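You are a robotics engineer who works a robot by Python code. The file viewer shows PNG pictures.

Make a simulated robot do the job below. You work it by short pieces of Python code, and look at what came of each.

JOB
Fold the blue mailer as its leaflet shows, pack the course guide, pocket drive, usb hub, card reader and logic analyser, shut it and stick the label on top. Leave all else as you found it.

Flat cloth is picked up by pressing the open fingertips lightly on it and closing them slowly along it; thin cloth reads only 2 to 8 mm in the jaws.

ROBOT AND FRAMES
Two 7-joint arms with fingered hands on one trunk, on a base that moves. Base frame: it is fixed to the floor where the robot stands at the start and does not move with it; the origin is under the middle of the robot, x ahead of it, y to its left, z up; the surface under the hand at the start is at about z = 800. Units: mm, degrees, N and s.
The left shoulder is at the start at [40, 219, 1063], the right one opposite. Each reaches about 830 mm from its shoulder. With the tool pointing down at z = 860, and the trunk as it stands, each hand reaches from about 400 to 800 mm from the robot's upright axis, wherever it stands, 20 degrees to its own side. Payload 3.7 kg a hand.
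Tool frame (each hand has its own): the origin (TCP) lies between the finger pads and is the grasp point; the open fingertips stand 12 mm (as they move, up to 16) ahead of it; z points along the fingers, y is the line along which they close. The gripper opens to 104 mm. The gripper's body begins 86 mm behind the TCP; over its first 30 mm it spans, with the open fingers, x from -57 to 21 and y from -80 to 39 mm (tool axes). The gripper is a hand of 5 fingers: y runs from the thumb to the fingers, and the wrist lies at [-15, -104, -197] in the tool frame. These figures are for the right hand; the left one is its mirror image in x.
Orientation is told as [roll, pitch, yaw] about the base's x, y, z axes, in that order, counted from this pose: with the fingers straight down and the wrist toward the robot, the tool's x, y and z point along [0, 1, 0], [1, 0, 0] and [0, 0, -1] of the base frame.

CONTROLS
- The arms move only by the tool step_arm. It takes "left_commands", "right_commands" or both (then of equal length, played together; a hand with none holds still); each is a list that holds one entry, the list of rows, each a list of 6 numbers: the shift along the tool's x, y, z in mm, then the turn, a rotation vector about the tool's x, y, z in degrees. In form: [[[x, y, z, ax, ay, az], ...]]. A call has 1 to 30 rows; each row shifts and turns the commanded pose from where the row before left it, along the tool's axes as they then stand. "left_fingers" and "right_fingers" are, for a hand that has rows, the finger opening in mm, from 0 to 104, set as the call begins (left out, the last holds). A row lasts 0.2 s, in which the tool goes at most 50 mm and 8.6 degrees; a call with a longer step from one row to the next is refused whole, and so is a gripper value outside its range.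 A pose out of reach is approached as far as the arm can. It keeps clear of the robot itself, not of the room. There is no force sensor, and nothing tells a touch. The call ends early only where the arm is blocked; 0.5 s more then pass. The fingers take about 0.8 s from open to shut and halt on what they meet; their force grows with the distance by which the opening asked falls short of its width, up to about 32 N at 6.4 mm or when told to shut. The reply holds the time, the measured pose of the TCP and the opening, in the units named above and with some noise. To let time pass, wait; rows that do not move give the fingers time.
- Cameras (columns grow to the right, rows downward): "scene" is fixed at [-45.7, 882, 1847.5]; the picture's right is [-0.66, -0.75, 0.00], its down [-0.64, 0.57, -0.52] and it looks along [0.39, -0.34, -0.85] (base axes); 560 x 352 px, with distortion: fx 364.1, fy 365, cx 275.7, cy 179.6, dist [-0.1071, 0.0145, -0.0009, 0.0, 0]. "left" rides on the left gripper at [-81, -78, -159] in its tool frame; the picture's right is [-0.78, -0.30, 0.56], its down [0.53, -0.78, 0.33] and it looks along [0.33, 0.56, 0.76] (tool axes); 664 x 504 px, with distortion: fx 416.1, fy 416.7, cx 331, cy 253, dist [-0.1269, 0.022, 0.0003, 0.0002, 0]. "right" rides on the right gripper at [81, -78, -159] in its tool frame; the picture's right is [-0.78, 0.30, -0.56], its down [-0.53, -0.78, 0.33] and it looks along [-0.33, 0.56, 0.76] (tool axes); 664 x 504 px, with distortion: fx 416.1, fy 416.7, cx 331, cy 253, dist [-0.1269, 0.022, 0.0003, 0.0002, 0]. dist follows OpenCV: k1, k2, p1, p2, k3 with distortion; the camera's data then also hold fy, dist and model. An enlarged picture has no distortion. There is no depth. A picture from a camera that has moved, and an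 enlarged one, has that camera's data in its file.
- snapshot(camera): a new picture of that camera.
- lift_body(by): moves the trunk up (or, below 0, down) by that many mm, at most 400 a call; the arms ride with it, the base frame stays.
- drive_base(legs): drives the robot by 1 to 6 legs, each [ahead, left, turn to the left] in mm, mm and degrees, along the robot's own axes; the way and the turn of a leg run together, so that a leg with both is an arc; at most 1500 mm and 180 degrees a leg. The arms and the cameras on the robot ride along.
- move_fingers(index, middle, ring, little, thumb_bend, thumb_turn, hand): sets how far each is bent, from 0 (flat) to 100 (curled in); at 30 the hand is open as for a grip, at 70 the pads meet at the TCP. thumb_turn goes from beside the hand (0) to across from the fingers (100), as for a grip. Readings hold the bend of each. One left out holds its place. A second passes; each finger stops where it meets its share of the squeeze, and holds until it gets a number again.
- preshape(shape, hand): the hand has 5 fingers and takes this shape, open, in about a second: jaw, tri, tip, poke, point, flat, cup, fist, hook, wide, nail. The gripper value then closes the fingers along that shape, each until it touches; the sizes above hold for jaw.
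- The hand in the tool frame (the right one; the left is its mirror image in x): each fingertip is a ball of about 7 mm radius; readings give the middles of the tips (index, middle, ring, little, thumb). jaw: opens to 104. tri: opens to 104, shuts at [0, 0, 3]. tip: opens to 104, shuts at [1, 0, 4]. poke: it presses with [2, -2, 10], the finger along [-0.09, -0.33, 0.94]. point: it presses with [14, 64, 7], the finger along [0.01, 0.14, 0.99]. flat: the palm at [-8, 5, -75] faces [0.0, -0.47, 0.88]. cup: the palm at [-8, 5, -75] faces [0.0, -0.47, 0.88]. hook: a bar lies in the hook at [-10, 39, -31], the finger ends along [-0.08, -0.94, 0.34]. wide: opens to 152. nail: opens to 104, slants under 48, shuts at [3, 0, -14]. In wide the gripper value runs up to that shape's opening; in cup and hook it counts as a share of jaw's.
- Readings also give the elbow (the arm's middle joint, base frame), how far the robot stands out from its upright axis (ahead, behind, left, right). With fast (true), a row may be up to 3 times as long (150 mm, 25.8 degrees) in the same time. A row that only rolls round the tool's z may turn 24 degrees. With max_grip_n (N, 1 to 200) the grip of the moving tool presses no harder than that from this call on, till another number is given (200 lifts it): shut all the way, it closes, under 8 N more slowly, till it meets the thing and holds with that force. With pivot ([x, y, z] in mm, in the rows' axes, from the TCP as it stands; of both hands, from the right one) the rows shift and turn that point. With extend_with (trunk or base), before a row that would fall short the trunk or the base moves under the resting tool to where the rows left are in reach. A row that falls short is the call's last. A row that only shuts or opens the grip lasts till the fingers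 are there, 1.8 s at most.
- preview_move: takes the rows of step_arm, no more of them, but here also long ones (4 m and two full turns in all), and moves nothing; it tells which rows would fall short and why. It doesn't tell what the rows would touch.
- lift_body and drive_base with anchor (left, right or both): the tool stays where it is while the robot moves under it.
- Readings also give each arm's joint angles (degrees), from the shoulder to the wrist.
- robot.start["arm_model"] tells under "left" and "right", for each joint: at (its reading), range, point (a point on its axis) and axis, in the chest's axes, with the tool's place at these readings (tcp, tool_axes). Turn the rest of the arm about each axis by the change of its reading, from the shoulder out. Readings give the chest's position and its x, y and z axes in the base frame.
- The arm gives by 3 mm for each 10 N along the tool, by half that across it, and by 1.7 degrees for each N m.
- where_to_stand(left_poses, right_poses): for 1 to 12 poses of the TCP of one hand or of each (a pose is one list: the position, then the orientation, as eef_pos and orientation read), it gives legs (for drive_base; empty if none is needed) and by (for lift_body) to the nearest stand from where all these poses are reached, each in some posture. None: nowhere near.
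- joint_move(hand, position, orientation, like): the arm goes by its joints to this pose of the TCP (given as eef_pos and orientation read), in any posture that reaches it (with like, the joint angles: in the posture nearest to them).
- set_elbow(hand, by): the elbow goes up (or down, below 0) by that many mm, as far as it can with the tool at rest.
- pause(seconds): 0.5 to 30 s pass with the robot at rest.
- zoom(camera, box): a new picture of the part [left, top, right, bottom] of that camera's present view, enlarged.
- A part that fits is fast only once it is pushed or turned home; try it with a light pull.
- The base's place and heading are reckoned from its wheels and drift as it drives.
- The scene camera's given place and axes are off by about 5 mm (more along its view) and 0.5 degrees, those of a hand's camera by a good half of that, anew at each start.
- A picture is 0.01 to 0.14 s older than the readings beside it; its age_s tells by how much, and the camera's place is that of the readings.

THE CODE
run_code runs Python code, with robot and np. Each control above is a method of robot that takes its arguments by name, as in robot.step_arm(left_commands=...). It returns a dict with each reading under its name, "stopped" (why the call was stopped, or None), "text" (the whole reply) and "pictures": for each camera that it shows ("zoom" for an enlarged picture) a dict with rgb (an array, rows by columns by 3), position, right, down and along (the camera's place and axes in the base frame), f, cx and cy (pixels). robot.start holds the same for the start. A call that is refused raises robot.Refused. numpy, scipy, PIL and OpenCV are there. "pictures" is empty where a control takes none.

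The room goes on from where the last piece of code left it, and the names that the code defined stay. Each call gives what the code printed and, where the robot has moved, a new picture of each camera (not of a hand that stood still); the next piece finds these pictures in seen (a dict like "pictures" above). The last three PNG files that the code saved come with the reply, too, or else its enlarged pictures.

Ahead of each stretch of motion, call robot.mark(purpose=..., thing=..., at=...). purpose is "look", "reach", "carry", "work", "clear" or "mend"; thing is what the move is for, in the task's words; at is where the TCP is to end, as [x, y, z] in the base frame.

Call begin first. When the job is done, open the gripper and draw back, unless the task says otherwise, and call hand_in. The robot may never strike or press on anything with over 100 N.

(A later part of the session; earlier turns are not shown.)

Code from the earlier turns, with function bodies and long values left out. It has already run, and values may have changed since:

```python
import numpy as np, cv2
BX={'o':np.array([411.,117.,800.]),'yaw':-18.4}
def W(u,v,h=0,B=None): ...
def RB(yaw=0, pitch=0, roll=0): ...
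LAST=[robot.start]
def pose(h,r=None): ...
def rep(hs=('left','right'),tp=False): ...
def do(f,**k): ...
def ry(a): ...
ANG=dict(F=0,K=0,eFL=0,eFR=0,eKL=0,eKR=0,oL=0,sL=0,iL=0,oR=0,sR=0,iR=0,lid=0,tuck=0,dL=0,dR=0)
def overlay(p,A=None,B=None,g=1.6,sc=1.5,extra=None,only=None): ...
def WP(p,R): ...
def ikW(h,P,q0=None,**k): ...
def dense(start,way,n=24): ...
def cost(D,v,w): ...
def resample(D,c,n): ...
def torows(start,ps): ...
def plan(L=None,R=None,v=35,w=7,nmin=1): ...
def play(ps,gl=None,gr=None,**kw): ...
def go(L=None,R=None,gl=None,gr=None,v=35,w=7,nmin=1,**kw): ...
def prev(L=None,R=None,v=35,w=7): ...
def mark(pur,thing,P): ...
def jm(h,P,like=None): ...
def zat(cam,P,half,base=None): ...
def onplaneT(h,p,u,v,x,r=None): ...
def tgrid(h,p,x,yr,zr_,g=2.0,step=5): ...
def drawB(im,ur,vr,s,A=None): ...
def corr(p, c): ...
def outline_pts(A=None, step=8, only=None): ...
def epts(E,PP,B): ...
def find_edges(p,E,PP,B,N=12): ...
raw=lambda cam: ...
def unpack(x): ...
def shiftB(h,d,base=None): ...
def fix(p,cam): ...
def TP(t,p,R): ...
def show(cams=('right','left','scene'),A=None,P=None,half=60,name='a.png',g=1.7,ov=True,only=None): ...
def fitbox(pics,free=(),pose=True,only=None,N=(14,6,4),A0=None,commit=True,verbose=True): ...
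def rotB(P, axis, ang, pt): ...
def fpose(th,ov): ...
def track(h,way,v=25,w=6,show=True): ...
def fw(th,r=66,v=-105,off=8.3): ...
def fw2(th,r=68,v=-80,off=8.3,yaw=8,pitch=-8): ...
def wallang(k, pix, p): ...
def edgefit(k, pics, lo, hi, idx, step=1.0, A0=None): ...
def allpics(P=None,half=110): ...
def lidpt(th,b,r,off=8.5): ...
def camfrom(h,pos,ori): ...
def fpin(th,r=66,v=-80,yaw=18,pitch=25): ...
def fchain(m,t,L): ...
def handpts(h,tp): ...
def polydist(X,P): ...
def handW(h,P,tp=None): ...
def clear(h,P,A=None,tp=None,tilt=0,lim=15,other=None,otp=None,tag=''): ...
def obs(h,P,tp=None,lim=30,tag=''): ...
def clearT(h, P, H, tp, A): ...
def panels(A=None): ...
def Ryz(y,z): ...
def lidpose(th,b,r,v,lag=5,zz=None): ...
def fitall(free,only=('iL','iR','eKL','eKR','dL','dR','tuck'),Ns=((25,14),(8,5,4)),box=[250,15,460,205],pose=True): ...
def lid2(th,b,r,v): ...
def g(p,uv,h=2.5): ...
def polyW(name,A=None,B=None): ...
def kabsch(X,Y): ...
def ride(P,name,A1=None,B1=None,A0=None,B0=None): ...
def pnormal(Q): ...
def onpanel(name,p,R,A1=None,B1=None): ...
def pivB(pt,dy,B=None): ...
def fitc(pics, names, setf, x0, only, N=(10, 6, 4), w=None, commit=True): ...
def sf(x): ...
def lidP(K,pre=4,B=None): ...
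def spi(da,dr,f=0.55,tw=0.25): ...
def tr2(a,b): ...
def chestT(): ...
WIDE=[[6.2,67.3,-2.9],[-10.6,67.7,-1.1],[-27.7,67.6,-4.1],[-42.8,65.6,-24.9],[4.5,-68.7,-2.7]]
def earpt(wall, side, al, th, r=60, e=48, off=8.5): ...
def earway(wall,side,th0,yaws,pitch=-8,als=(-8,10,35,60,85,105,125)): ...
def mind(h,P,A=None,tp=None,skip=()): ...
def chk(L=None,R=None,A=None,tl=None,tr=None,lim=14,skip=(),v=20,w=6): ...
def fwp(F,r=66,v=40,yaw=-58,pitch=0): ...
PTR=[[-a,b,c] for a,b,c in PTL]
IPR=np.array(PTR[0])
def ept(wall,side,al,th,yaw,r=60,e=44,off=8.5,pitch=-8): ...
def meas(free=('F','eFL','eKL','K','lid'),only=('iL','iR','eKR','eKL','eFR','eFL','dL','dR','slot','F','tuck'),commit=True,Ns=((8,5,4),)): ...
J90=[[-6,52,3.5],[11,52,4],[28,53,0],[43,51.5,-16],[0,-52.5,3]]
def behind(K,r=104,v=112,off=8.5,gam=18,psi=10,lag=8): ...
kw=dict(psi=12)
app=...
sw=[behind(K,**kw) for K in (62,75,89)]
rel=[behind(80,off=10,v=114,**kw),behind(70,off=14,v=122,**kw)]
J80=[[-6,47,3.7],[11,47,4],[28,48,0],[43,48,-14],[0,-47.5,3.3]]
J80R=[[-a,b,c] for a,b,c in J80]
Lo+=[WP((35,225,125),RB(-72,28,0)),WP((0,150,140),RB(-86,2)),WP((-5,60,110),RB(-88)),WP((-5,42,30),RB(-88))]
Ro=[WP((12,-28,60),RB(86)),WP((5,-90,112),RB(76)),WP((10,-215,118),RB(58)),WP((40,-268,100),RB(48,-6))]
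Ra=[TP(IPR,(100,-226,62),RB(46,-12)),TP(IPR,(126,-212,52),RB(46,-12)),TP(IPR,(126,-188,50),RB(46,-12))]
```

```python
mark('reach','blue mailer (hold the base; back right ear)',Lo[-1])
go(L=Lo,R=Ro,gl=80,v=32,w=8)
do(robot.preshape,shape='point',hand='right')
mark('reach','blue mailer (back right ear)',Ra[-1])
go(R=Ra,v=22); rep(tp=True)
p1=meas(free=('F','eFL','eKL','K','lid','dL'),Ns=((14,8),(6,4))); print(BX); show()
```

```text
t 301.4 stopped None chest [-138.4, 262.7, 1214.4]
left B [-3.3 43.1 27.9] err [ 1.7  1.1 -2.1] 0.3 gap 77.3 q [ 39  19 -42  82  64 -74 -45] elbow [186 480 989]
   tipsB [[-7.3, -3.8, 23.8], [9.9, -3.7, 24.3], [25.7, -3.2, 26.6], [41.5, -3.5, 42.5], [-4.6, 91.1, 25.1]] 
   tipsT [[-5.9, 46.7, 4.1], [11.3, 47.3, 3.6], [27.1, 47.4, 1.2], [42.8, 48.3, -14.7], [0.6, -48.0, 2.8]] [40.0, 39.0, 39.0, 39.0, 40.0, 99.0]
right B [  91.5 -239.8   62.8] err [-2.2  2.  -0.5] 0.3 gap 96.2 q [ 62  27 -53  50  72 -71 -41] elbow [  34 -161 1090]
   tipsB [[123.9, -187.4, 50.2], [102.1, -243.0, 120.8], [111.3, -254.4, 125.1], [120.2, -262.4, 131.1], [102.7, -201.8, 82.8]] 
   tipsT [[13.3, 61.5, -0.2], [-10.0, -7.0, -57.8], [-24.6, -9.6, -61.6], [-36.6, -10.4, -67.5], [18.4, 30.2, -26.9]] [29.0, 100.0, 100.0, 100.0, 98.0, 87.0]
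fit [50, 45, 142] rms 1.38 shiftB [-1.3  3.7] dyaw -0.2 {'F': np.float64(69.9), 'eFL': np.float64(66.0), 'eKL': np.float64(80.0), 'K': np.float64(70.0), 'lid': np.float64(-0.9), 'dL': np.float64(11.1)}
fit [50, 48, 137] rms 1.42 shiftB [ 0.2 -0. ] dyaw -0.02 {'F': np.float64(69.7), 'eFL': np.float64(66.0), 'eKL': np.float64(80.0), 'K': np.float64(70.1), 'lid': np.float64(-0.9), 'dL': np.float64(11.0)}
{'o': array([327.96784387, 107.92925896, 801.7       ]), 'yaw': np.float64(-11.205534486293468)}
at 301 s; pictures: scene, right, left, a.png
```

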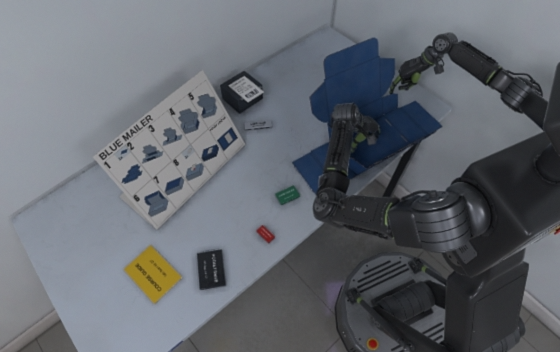

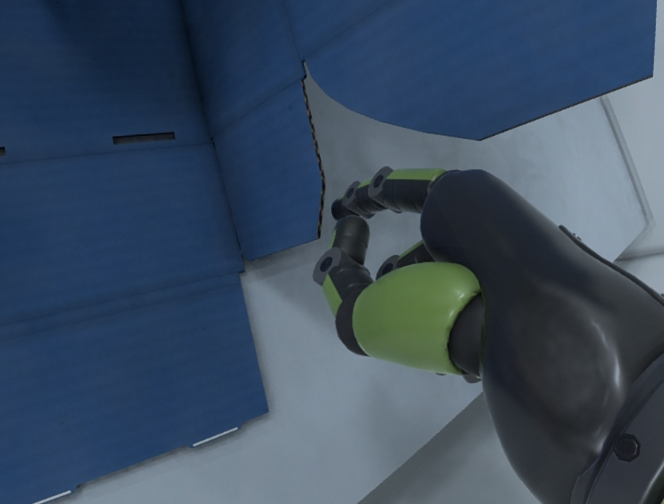

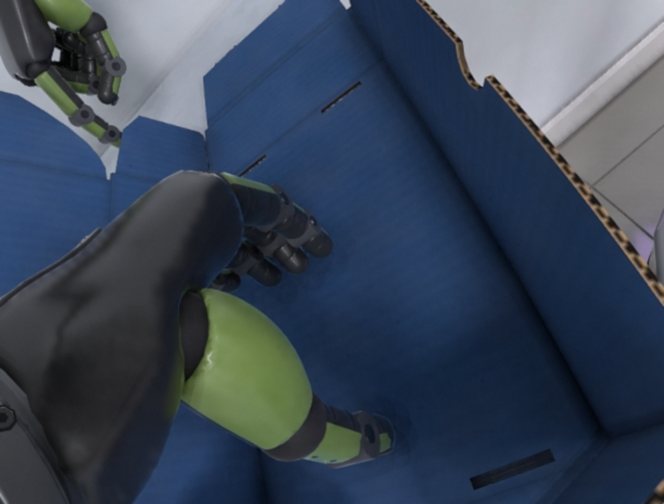

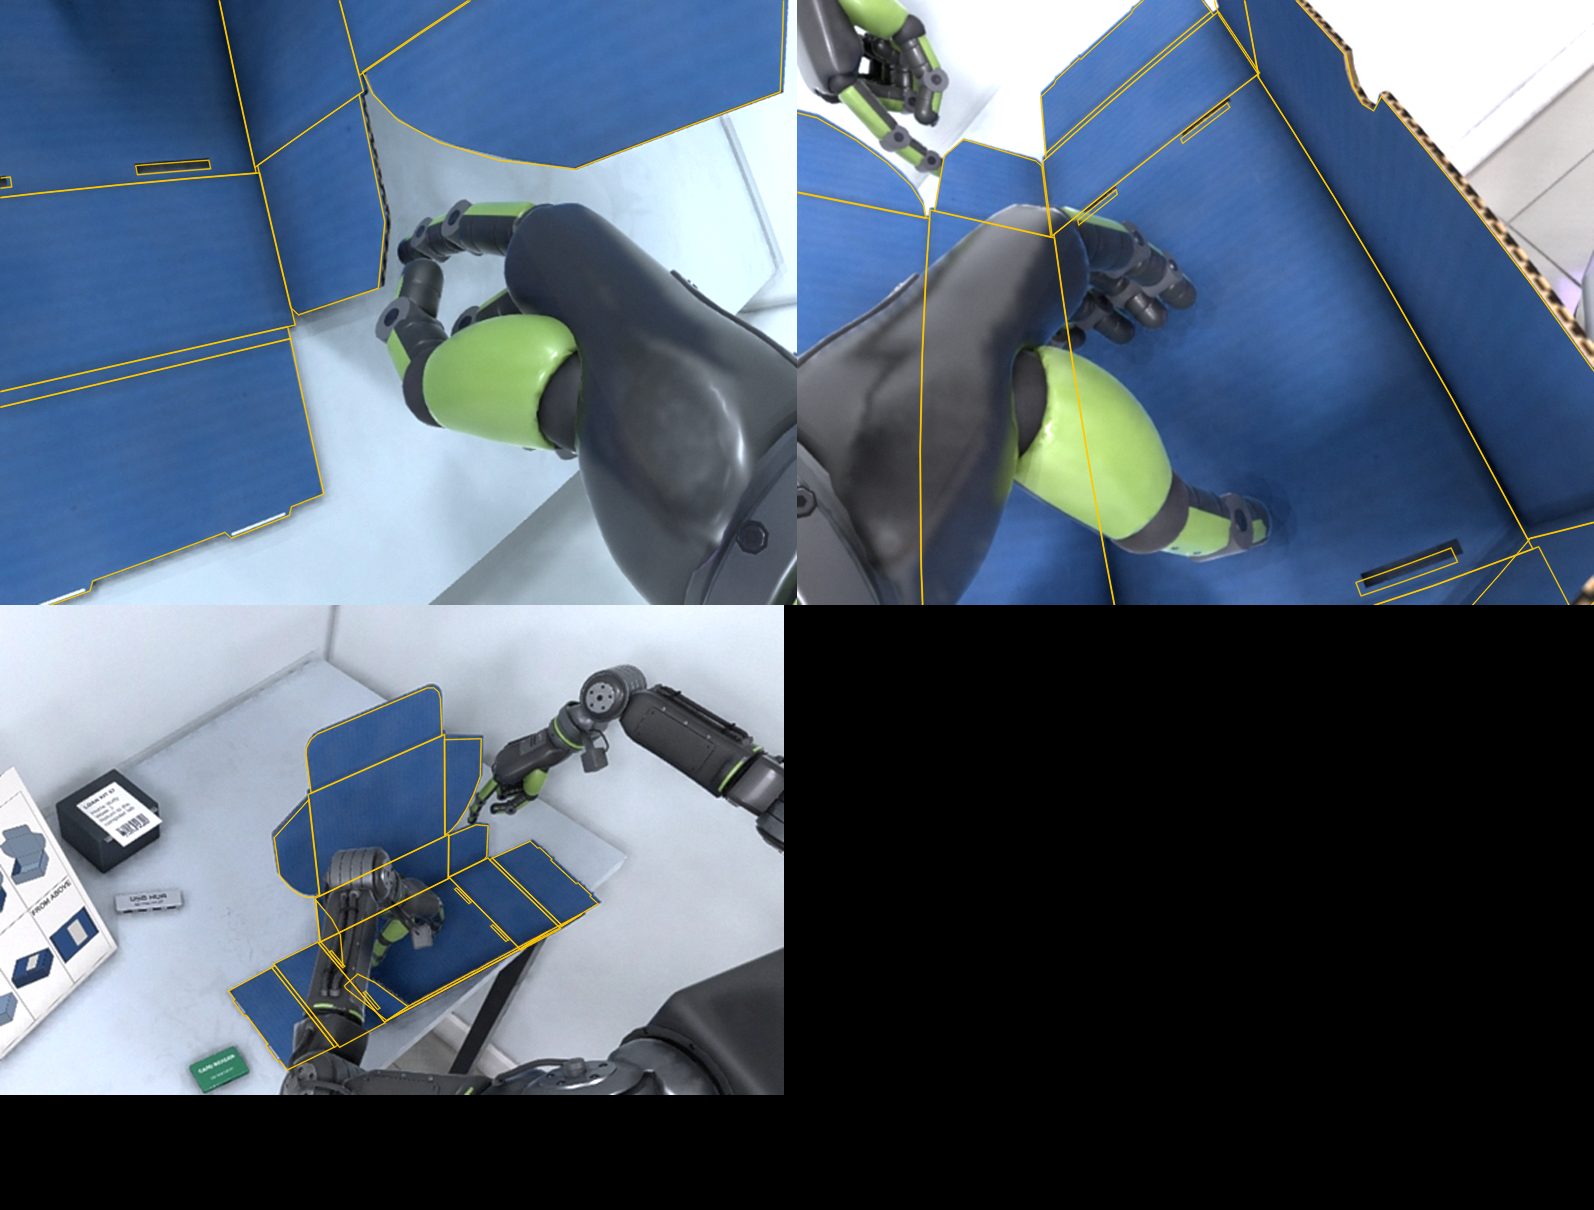

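```python
ANG.update(F=70.5,K=69.5,dL=9,lid=0)
PTR=LAST[0]['right_fingertips']; IPR=np.array(PTR[0])
N1=[TP(IPR,(110,-184,50),RB(46,-12)),TP(IPR,(82,-183,50),RB(44,-12))]
mark('work','blue mailer (nudge it to the table edge)',N1[-1])
go(R=N1,v=10); rep(('right',))
BX.update(pivB((30,100,0),-4.5))
p1=meas(free=('F','eKR','K'),Ns=((25,14,8),(6,4))); print(BX, W(-76,-287), W(-81,-125), W(-76,287)); show()
```

```text
t 302.8 stopped None chest [-138.9, 262.6, 1214.6]
right B [  46.2 -233.4   64.3] err [-1.8  1.   1.7] 0.5 gap 96.2 q [ 56  36 -55  71  71 -70 -27] elbow [ -12 -192 1076]
fit [44, 39, 147] rms 1.42 shiftB [-6.2  7.4] dyaw -1.26 {'F': np.float64(69.8), 'eKR': np.float64(4.2), 'K': np.float64(69.5)}
fit [46, 38, 146] rms 1.35 shiftB [-0. -0.] dyaw 0.01 {'F': np.float64(69.8), 'eKR': np.float64(4.2), 'K': np.float64(69.5)}
{'o': array([316.83021375, 120.83442127, 801.7       ]), 'yaw': np.float64(-16.957476496536277)} [ 160.42762182 -131.52094174  801.7       ] [202.89423875  24.89384799 801.7       ] [327.84154017 417.52238983 801.7       ]
at 303 s; pictures: scene, right, a.png
```

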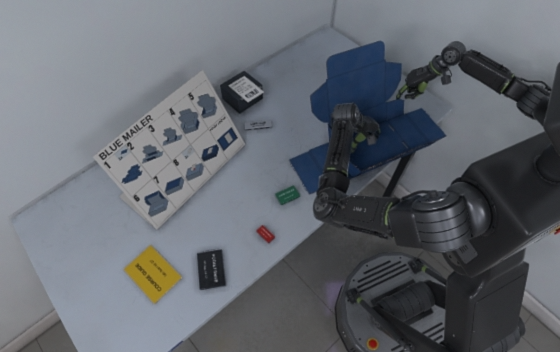

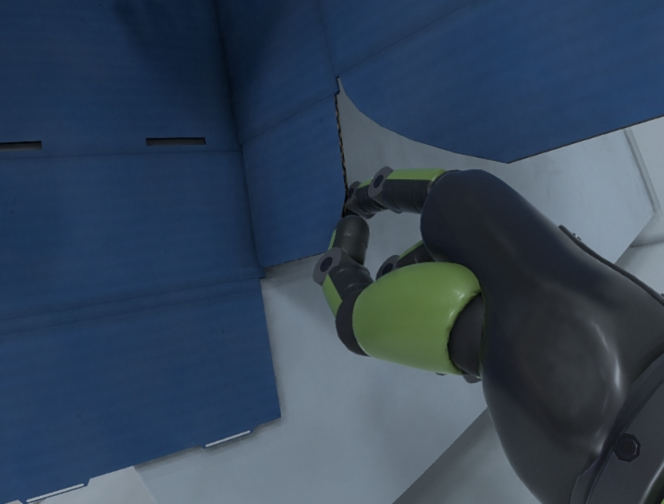

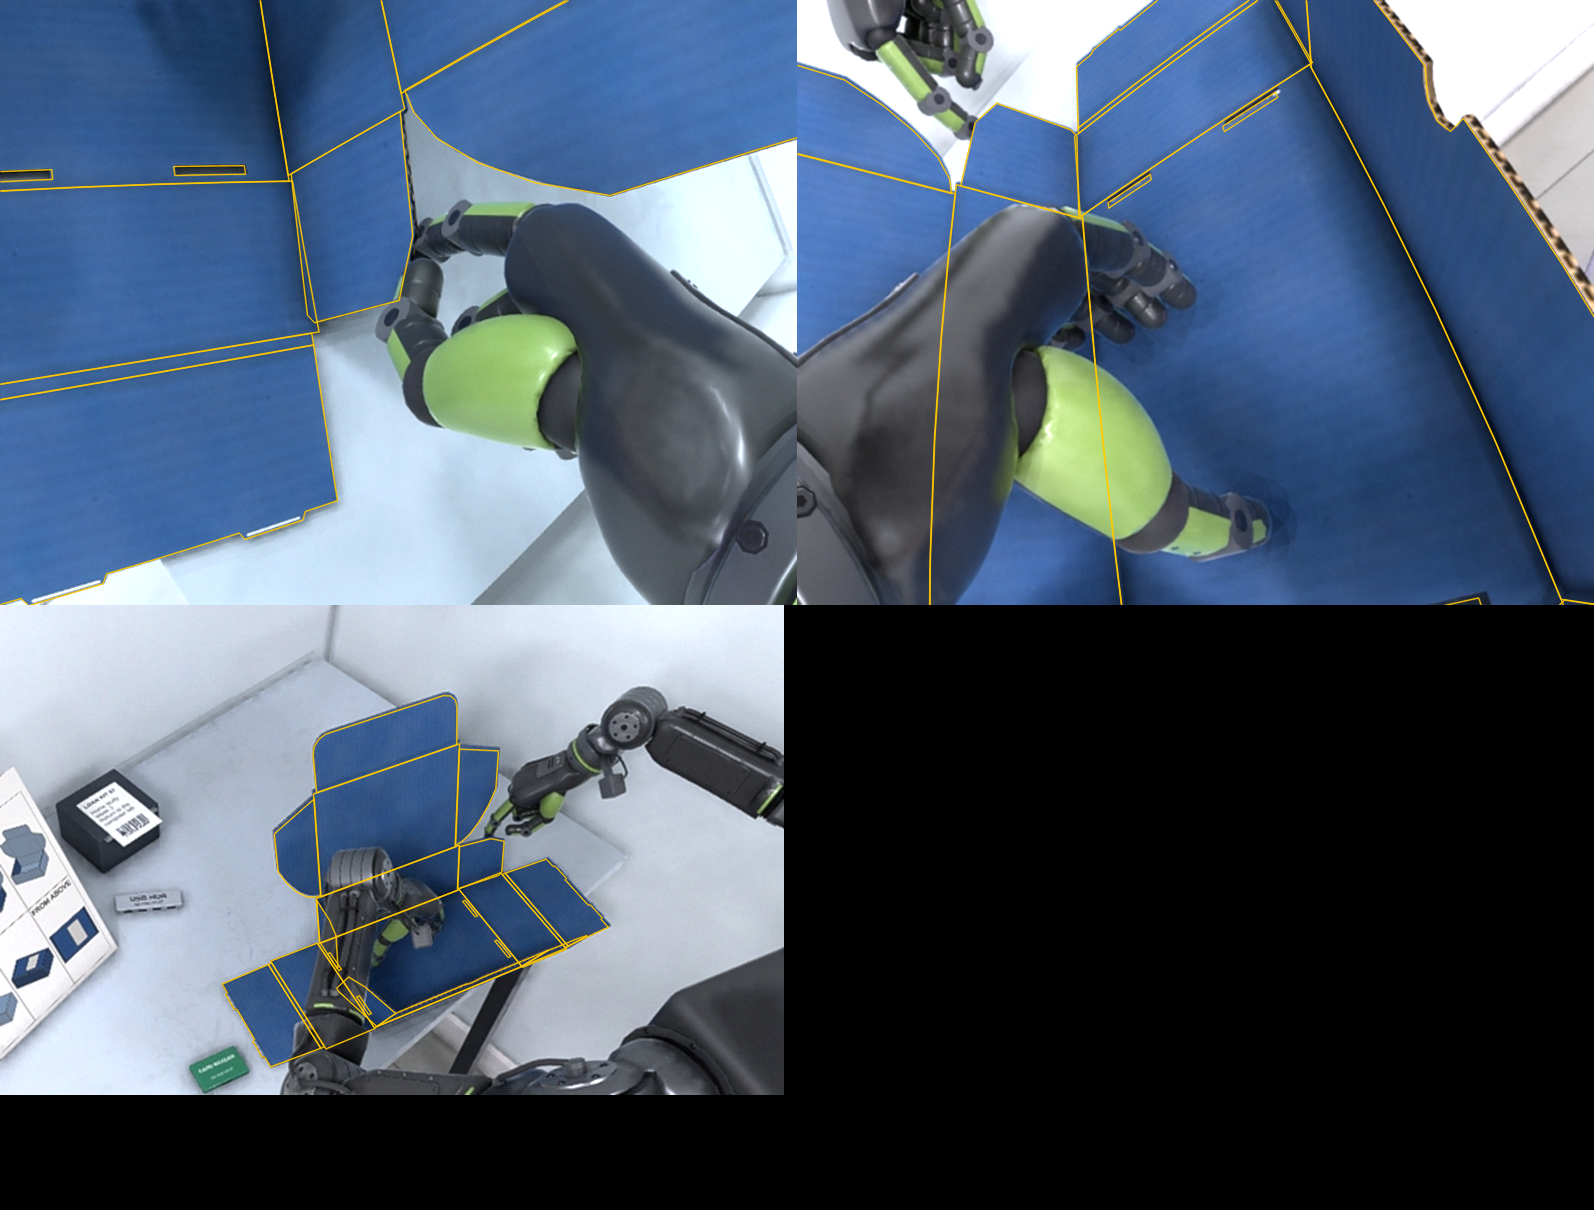

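```python
HL=WP((2,42,2),RB(-88))
mark('work','blue mailer (hold the base down)',HL)
go(L=[WP((2,42,20),RB(-88)),HL],v=9); rep(('left',),tp=True)
EW=[(al,th,ept(1,-1,al,th,yw,pitch=pt,r=r,e=e)) for al,th,yw,pt,r,e in ((22,77,50,-12,62,48),(45,77,52,-10,61,40),(70,72,52,-8,61,30),(95,68,50,-6,61,24),(118,66,47,-6,61,22),(137,65,44,-6,61,22))]
way=[P for _,_,P in EW]
mark('work','blue mailer (back right ear in)',way[-1])
go(R=way,v=16,w=6); rep(('right',))
ANG.update(K=66,eKR=135); show()
```

```text
t 304.0 stopped None chest [-141.1, 263.4, 1214.7]
left B [ 4.6 41.4 12.4] err [ 2.6 -0.6 10.4] 0.5 gap 76.4 q [ 39  19 -42  78  68 -75 -55] elbow [186 483 988]
   tipsB [[0.3, -5.5, 8.7], [15.8, -3.8, 9.7], [33.3, -5.0, 11.7], [49.0, -5.3, 27.6], [2.3, 91.5, 10.2]] 
   tipsT [[-5.9, 46.7, 4.1], [9.7, 45.5, 3.1], [27.1, 47.4, 1.2], [42.8, 48.3, -14.7], [-0.6, -50.2, 1.8]] [40.0, 41.0, 39.0, 39.0, 40.0, 98.0]
t 307.4 stopped None chest [-141.5, 263.8, 1215.5]
right B [  10.5 -134.4   49. ] err [-2.2  1.3  1.1] 0.3 gap 0.0 q [ 45  37 -55  97  55 -65   2] elbow [ -45 -188 1034]
at 307 s; pictures: scene, right, left, a.png
```

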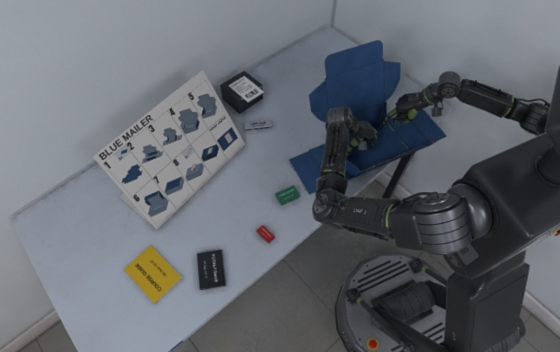

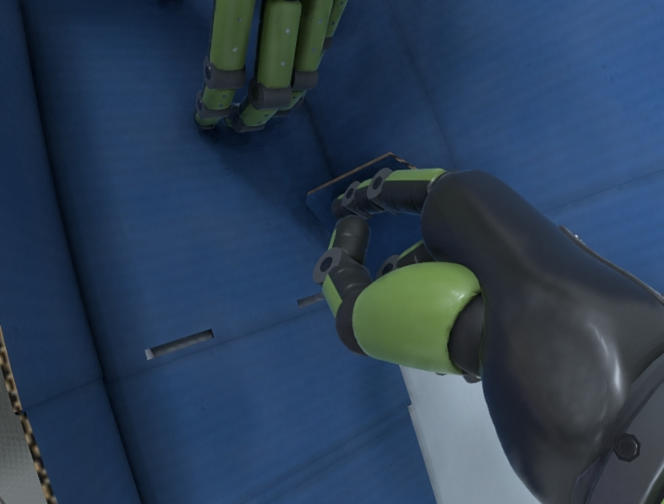

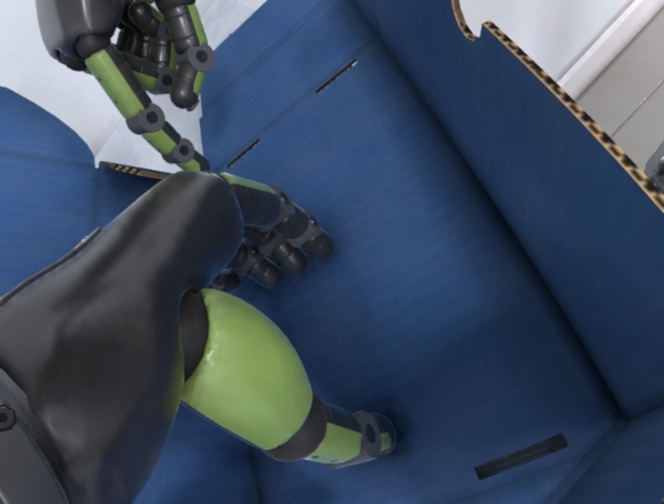

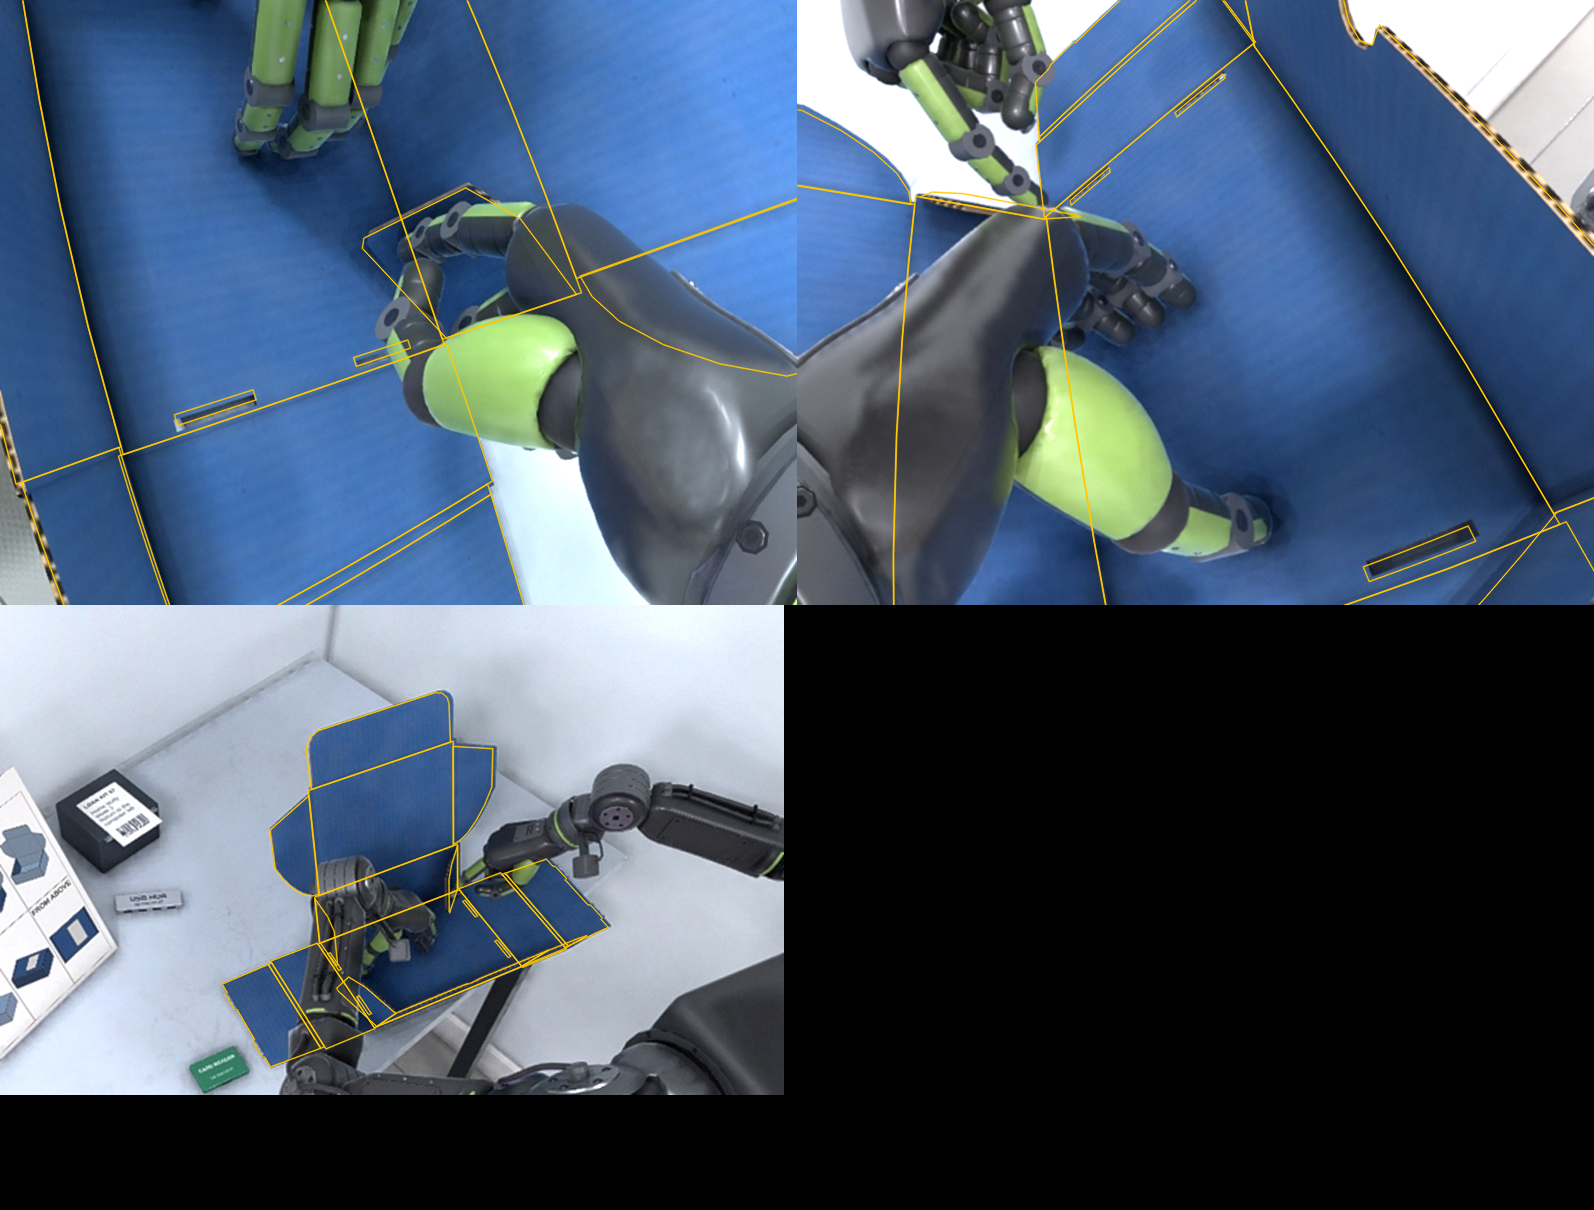

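```python
ANG.update(K=67,eKR=66)
w1=[ept(1,-1,110,67,48,r=64,e=22,pitch=-6),ept(1,-1,80,68,52,r=69,e=24,pitch=-6)]
w2=[TP(IPR,(5,-172,46),RB(58,-6)),TP(IPR,(-45,-218,46),RB(62,-6)),TP(IPR,(-105,-222,44),RB(64,-8)),TP(IPR,(-122,-206,42),RB(64,-8)),TP(IPR,(-118,-184,41),RB(64,-8))]
chk(R=w1+w2,skip=('eKR',))
EW=[(al,th,ept(-1,-1,al,th,yw,pitch=pt,r=r,e=e)) for al,th,yw,pt,r,e in ((10,75,64,-8,61,42),(35,79,68,-8,61,42),(60,76,72,-8,61,42),(85,71,76,-8,60,42),(105,69,78,-8,60,42),(122,67,80,-8,60,42),(137,66,82,-8,60,42))]
for al,th,P in EW: clear('right',P,{'F':th,'eFR':al},other=pose('left'),tag=al,lim=12)
way=[P for _,_,P in EW]; track('right',w1+w2+way); prev(R=w1+w2+way)
```

```text
rows 14 {('right', 'eFR'): (5, 'index', 13)}
right max err 0.0 end q [33, 68, -55, 118, 76, -55, -24] elbow [-187.0, -258.0, 1109.0] min y elbow/wrist -262 -195 min z elbow 1047
    q4 96.0 118.0 q6 -64.0 -53.0
10 right [-105, -245, 51] eFR:index -5
35 right [-72, -239, 56] eFR:index -2
60 right [-51, -222, 62] eFR:indextip -1
85 right [-41, -199, 69] eFR:indextip -1
105 right [-40, -178, 71] eFR:indextip -1
122 right [-44, -160, 70] eFR:indextip -1
137 right [-51, -147, 67] eFR:indextip -1
right max err 0.0 end q [53, 44, -65, 100, 81, -68, -37] elbow [-52.0, -217.0, 1076.0] min y elbow/wrist -262 -196 min z elbow 1047
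PREVIEW 13 every row is in reach
right fingertips at the last pose, as now bent (base frame): [[238.0, 59.0, 861.0], [233.0, -6.0, 928.0], [246.0, -14.0, 933.0], [257.0, -19.0, 938.0], [222.0, 35.0, 892.0]]
at 307 s; pictures: scene
```

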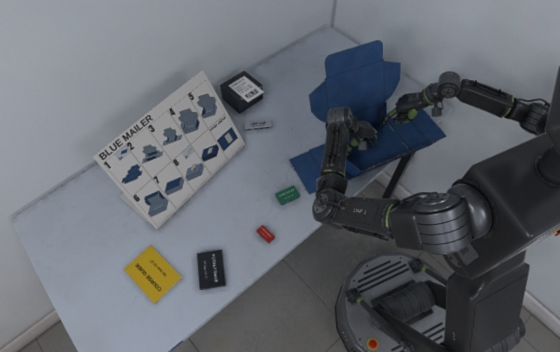

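```python
mark('reach','blue mailer (front right ear)',w2[-1])
go(R=w1+w2,v=24,w=6)
mark('work','blue mailer (front right ear in)',way[-1])
go(R=way,v=16,w=6); rep(('right',))
do(robot.pause,seconds=1.5)
w1=[ept(-1,-1,110,69,78,r=63,e=42),ept(-1,-1,80,70,72,r=68,e=42),TP(IPR,(-28,-178,60),RB(62,-2)),TP(IPR,(-40,-225,62),RB(52,10))]
mark('clear','blue mailer (front right ear)',w1[-1])
go(R=w1,v=22,w=6); rep()
ANG.update(eFR=68,F=70)
p1=meas(free=('F','eKR','eFR','K'),Ns=((16,8),(6,4))); print(BX); show()
```

```text
t 313.1 stopped None chest [-141.8, 264.5, 1215.8]
right B [ -52.9 -146.    68.3] err [-2.1  0.6  0.9] 0.2 gap 0.0 q [ 47  42 -56 101  77 -73 -37] elbow [ -60 -207 1055]
t 317.5 stopped None chest [-142.2, 263.3, 1215.4]
left B [ 5.5 41.3 12.9] err [ 3.5 -0.7 10.9] 0.9 gap 78.7 q [ 39  19 -42  78  68 -74 -55] elbow [186 483 989]
right B [ -68.9 -280.3   51.4] err [-2.1  0.6  0.3] 0.2 gap 0.0 q [ 19  71 -42 106  97 -36 -43] elbow [-214 -253 1108]
fit [33, 31, 134] rms 1.16 shiftB [ 1.7 -0.2] dyaw -0.2 {'F': np.float64(65.7), 'eKR': np.float64(70.9), 'eFR': np.float64(61.3), 'K': np.float64(66.7)}
fit [32, 31, 135] rms 1.15 shiftB [0.2 0.1] dyaw -0.06 {'F': np.float64(65.4), 'eKR': np.float64(71.2), 'eFR': np.float64(63.4), 'K': np.float64(66.8)}
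{'o': array([318.66698955, 120.13735065, 801.7       ]), 'yaw': np.float64(-17.223508652557914)}
at 317 s; pictures: scene, right, a.png
```

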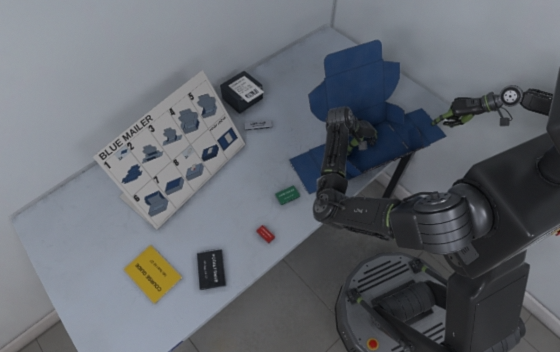

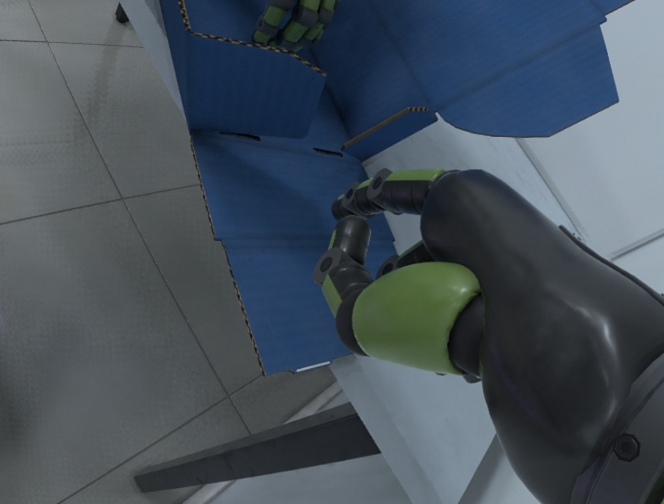

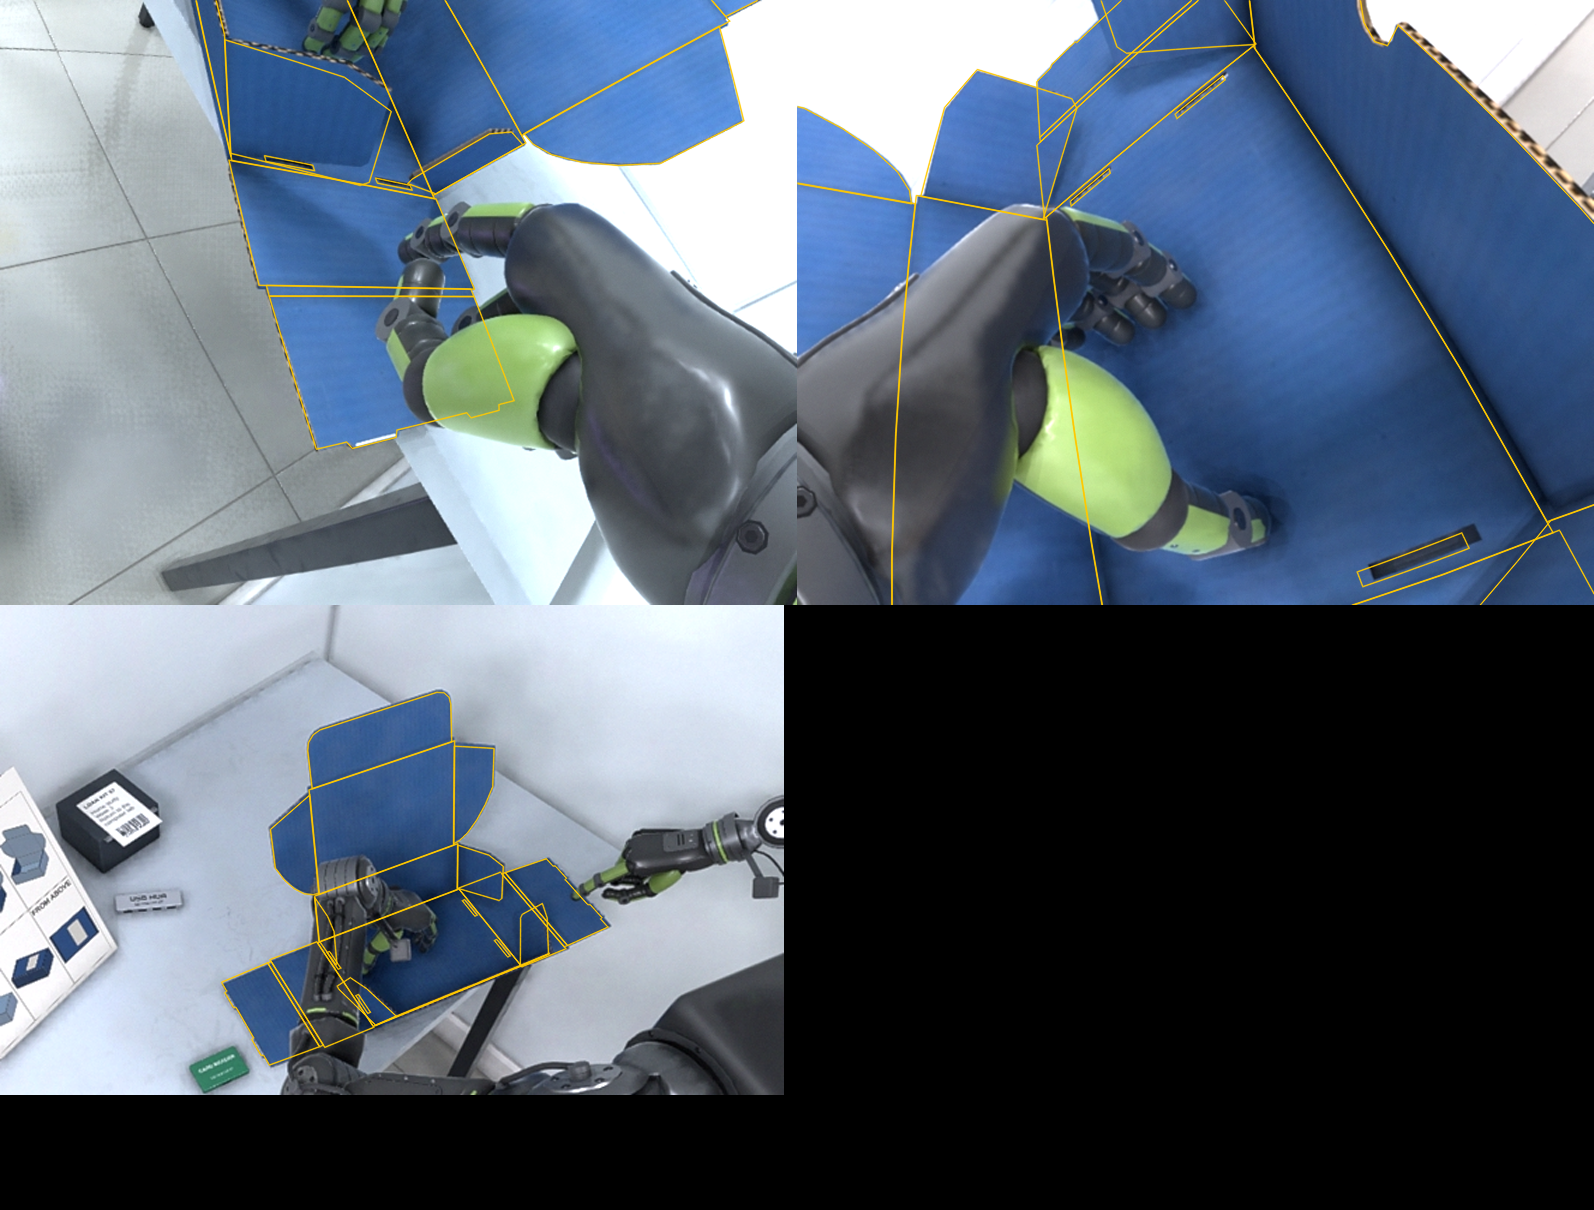

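```python
def simroll(th0,mu,alr=63,thr=63,k=10,n=6000,pre=None):
    # quasi-static ear under the rolling inner wall; frame: x inward from wall hinge, y inward from ear hinge, z up from hinge
    th,al=th0,90.; top=np.array([[20,74.6],[37,73.6],[53.6,72.5],[66,66.5],[77.9,60.6]]); out=[]
    def pts(th,al):
        t,a=np.radians([th,al]); e1=np.array([-np.cos(t),0,np.sin(t)]); nin=np.array([np.sin(t),0,np.cos(t)])
        d=-np.cos(a)*np.array([0,1.,0])+np.sin(a)*nin
        return top[:,:1]*d+top[:,1:]*e1
    ft=np.zeros((len(top),3)); Pp=pts(th,al); kc=8.; prevX=None
    for i,b in enumerate(np.linspace(0,178,n)):
        h=np.radians(b/2); B=np.radians(b)
        s0=np.array([-3.1,78.9]); s1=s0+5.9*np.array([np.sin(h),np.cos(h)]); d=np.array([np.sin(B),np.cos(B)]); nn=np.array([np.cos(B),-np.sin(B)])
        P=pts(th,al); Jt=(pts(th+.01,al)-P)/.01*57.3; Ja=(pts(th,al+.01)-P)/.01*57.3
        Q=P[:,1:]+np.array([-1.0 if b<90 else 1.0,0])*0
        s=(Q-s1)@d; g=(Q-s1)@nn-1.5-1.4*abs(nn[0])
        Mt=Ma=0; N=0
        for j in range(len(top)):
            if g[j]<0 and g[j]>-6 and s[j]>-2 and P[j,0]>2:
                fn=-g[j]*kc; n3=np.r_[0,nn]; loc=np.array([P[j,0],s[j]])
                if prevX is not None: ft[j,:2]-=kc*(loc-prevX[j])
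                m=np.linalg.norm(ft[j,:2])
                if m>mu*fn: ft[j,:2]*=mu*fn/m
                F=fn*n3+np.r_[ft[j,0],ft[j,1]*d]; Mt+=F@Jt[j]; Ma+=F@Ja[j]; N+=fn
            else: ft[j]=0
        prevX=np.c_[P[:,0],s]
        Mt-=k*(th-thr); Ma-=0.3*k*(al-alr)
        Mt=np.sign(Mt)*max(0,abs(Mt)-7.5*k); Ma=np.sign(Ma)*max(0,abs(Ma)-2.2*k)
        th=min(92,th+np.clip(Mt*6e-4,-.2,.2)); al=max(90,al+np.clip(Ma*6e-4,-.2,.2))
        if i%(n//9)==0 and i: out.append(f'{b:.0f}:({th:.0f},{al:.0f},{N:.0f})')
    print(th0,mu,' '.join(out))
for mu in (0.25,0.4,0.6):
    for th0 in (58,64,70,78): simroll(th0,mu)
```

```text
58 0.25 20:(58,93,2) 40:(58,97,4) 59:(59,102,7) 79:(63,112,18) 99:(78,127,37) 119:(80,90,1) 138:(80,90,5) 158:(80,90,5) 178:(77,90,2)
64 0.25 20:(64,92,3) 40:(64,95,4) 59:(64,100,7) 79:(67,107,19) 99:(80,111,17) 119:(80,90,3) 138:(80,90,6) 158:(80,90,5) 178:(77,90,3)
70 0.25 20:(70,91,2) 40:(70,94,4) 59:(70,97,7) 79:(72,100,18) 99:(79,98,10) 119:(79,90,5) 138:(79,90,7) 158:(77,90,3) 178:(77,90,3)
78 0.25 20:(73,91,2) 40:(73,92,3) 59:(73,94,7) 79:(74,95,16) 99:(78,92,8) 119:(79,90,8) 138:(77,90,2) 158:(77,90,5) 178:(77,90,3)
58 0.4 20:(58,93,2) 40:(58,97,4) 59:(59,102,9) 79:(62,111,34) 99:(73,119,117) 119:(84,97,2) 138:(80,90,4) 158:(80,90,4) 178:(80,90,3)
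64 0.4 20:(64,92,3) 40:(64,95,4) 59:(65,99,10) 79:(67,104,41) 99:(72,107,110) 119:(80,90,2) 138:(80,90,5) 158:(80,90,5) 178:(80,90,3)
70 0.4 20:(70,91,3) 40:(70,93,4) 59:(70,96,10) 79:(71,97,34) 99:(73,97,77) 119:(78,90,10) 138:(76,90,4) 158:(76,90,6) 178:(76,90,3)
78 0.4 20:(73,91,2) 40:(73,92,4) 59:(74,93,10) 79:(74,94,19) 99:(74,94,38) 119:(77,90,0) 138:(76,90,6) 158:(76,90,8) 178:(76,90,3)
58 0.6 20:(58,93,3) 40:(58,96,5) 59:(59,102,15) 79:(61,105,103) 99:(60,90,0) 119:(60,90,0) 138:(60,90,0) 158:(60,90,0) 178:(60,90,0)
64 0.6 20:(64,92,3) 40:(64,95,5) 59:(65,98,19) 79:(66,100,86) 99:(67,100,14) 119:(67,99,33) 138:(67,90,0) 158:(67,90,0) 178:(67,90,0)
70 0.6 20:(70,91,3) 40:(70,93,5) 59:(70,95,15) 79:(71,95,41) 99:(71,96,94) 119:(75,90,9) 138:(75,90,13) 158:(75,90,5) 178:(75,90,2)
78 0.6 20:(73,91,3) 40:(73,92,5) 59:(74,92,12) 79:(74,93,20) 99:(74,93,37) 119:(76,90,3) 138:(76,90,8) 158:(76,90,9) 178:(76,90,3)
at 317 s; pictures: none, as the robot has not moved
```

```python
ANG.update(eFR=71,eKR=71,F=65.5,K=66.8)
IXR=np.array(J80R[0]); THR=np.array(J80R[4])
def fin(u,v,h,yaw,pitch): return TP(IXR,(u,v,h),RB(yaw,pitch))
def thu(v,h,pitch,u=-8,yaw=88,g=80): return TP((0,-(g/2+7.5),3.3),(u,v,h),RB(yaw,pitch))
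under=[fin(-105,-262,62,38,35),fin(-128,-262,15,28,60),fin(-112,-256,-22,25,68),fin(-56,-247,-24,25,68)]
chk(R=under,tr=J80R,lim=14); prev(R=under)
up=[(0,0,fin(-56,-247,-8,25,68)),(18,5,fin(-56,-245,33,27,67)),(33,12,fin(-56,-227,71,36,64)),(45,22,fin(-50,-202,98,52,61)),(55,33,fin(-34,-168,119,74,58)),(64,48,fin(-14,-128,128,88,55)),(90,54,thu(-134.5,55,50))]
for o,b,P in up: clear('right',P,{'oR':o,'sR':b/2,'iR':b/2,'eFR':90 if o>80 else 71,'eKR':90 if o>80 else 71},tp=J80R,other=pose('left'),lim=12,tag=o); print('     tbl',mind('right',P,tp=J80R)['table'] if 'table' in mind('right',P,tp=J80R) else None)
o=track('right',under+[P for _,_,P in up]); print([ (a[0].round().astype(int).tolist(),a[2][3].round().astype(int).tolist()) for a in o[::5]])
prev(R=under+[P for _,_,P in up])
```

```text
rows 15 {('right', 'iR'): (-6, 'middle', 14)}
right max err 0.0 end q [0, -4, 43, 58, 112, -81, -130] elbow [-161.0, 44.0, 898.0] min y elbow/wrist -254 -219 min z elbow 898
    q4 58.0 111.0 q6 -83.0 -20.0
PREVIEW 11 every row is in reach
right fingertips at the last pose, as now bent (base frame): [[192.0, -90.0, 795.0], [116.0, -125.0, 751.0], [114.0, -140.0, 751.0], [110.0, -153.0, 752.0], [154.0, -91.0, 774.0]]
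0 right [-73, -261, -50] iR:ringtip -8; table:wrist -125
     tbl None
18 right [-73, -260, -9] iR:middle -8; table:wrist -80
     tbl None
33 right [-72, -246, 30] iR:indextip -3; table:wrist -29
     tbl None
45 right [-61, -226, 59] iR:indextip -6; table:thumbtip 8
     tbl (np.float64(40.68617422033855), 'thumbtip')
55 right [-36, -197, 81] iR:indextip -8
     tbl (np.float64(32.6139148532027), 'thumbtip')
64 right [-9, -158, 92] iR:middletip -8
     tbl (np.float64(43.519562389230664), 'thumbtip')
90 right [-7, -107, 94] eFR:thumbtip 8; oR:thumbtip 0; iR:indextip -4
     tbl (np.float64(47.699999999999996), 'thumbtip')
right max err 0.0 end q [28, 20, -14, 65, 111, -86, -90] elbow [-58.0, -108.0, 960.0] min y elbow/wrist -254 -250 min z elbow 898
[([10, 73, -37, 108, 103, -27, -49], [-237, -254, 1114]), ([-29, 20, 22, 106, 106, -51, -86], [-330, -31, 947]), ([-11, -4, 41, 69, 117, -81, -126], [-217, 63, 901]), ([-7, -5, 38, 76, 113, -74, -118], [-190, 61, 899]), ([-2, 12, 21, 84, 111, -78, -96], [-192, -31, 906]), ([23, 22, -3, 62, 114, -92, -94], [-85, -113, 952])]
PREVIEW 23 every row is in reach
right fingertips at the last pose, as now bent (base frame): [[279.0, 65.0, 944.0], [272.0, -28.0, 928.0], [284.0, -37.0, 929.0], [294.0, -45.0, 931.0], [261.0, 26.0, 936.0]]
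at 317 s; pictures: scene
```

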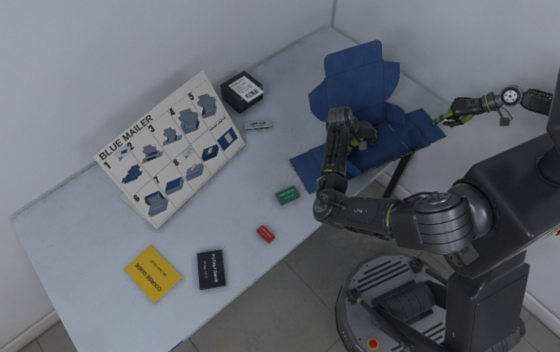

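```python
under=[fin(-105,-262,62,38,35),fin(-128,-262,12,28,60),fin(-112,-256,-32,25,68),fin(-58,-247,-34,25,68)]
chk(R=under,tr=J80R,lim=14)
mark('reach','blue mailer (right side panel)',under[-1])
do(robot.preshape,shape='jaw',hand='right')
go(R=under,gr=80,v=26,w=7); rep(tp=True); show()
```

```text
rows 15 {('right', 'iR'): (3, 'middle', 14)}
right max err 0.0 end q [1, -3, 45, 54, 111, -83, -132] elbow [-156.0, 38.0, 898.0] min y elbow/wrist -254 -219 min z elbow 898
    q4 54.0 111.0 q6 -85.0 -20.0
t 322.4 stopped None chest [-141.5, 264.3, 1213.4]
left B [ 2.9 41.6 12.5] err [ 3.1 -0.5 10.5] 1.0 gap 77.9 q [ 39  19 -42  78  68 -74 -55] elbow [184 484 988]
   tipsB [[-1.1, -5.3, 8.9], [16.4, -5.6, 9.0], [31.9, -4.7, 12.2], [47.4, -4.8, 28.3], [1.5, 90.0, 8.9]] 
   tipsT [[-5.9, 46.7, 4.1], [11.6, 47.6, 4.2], [27.1, 47.4, 1.2], [42.8, 48.3, -14.7], [0.4, -48.5, 3.0]] [40.0, 39.0, 39.0, 39.0, 40.0, 99.0]
right B [ -76.  -262.3  -74.7] err [-1.5 -1.   1.5] 0.2 gap 79.6 q [  -7    9   17   55  141  -71 -141] elbow [-207   -1  901]
   tipsB [[-59.2, -247.8, -32.2], [-51.9, -263.5, -32.5], [-48.0, -279.8, -30.0], [-52.9, -298.8, -23.9], [-89.7, -268.7, -119.8]] 
   tipsT [[6.0, 47.4, 3.8], [-11.3, 47.1, 3.9], [-27.8, 48.1, -0.1], [-43.0, 49.1, -13.9], [0.1, -47.5, 3.0]] [39.0, 39.0, 39.0, 39.0, 39.0, 99.0]
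at 322 s; pictures: scene, right, a.png
```

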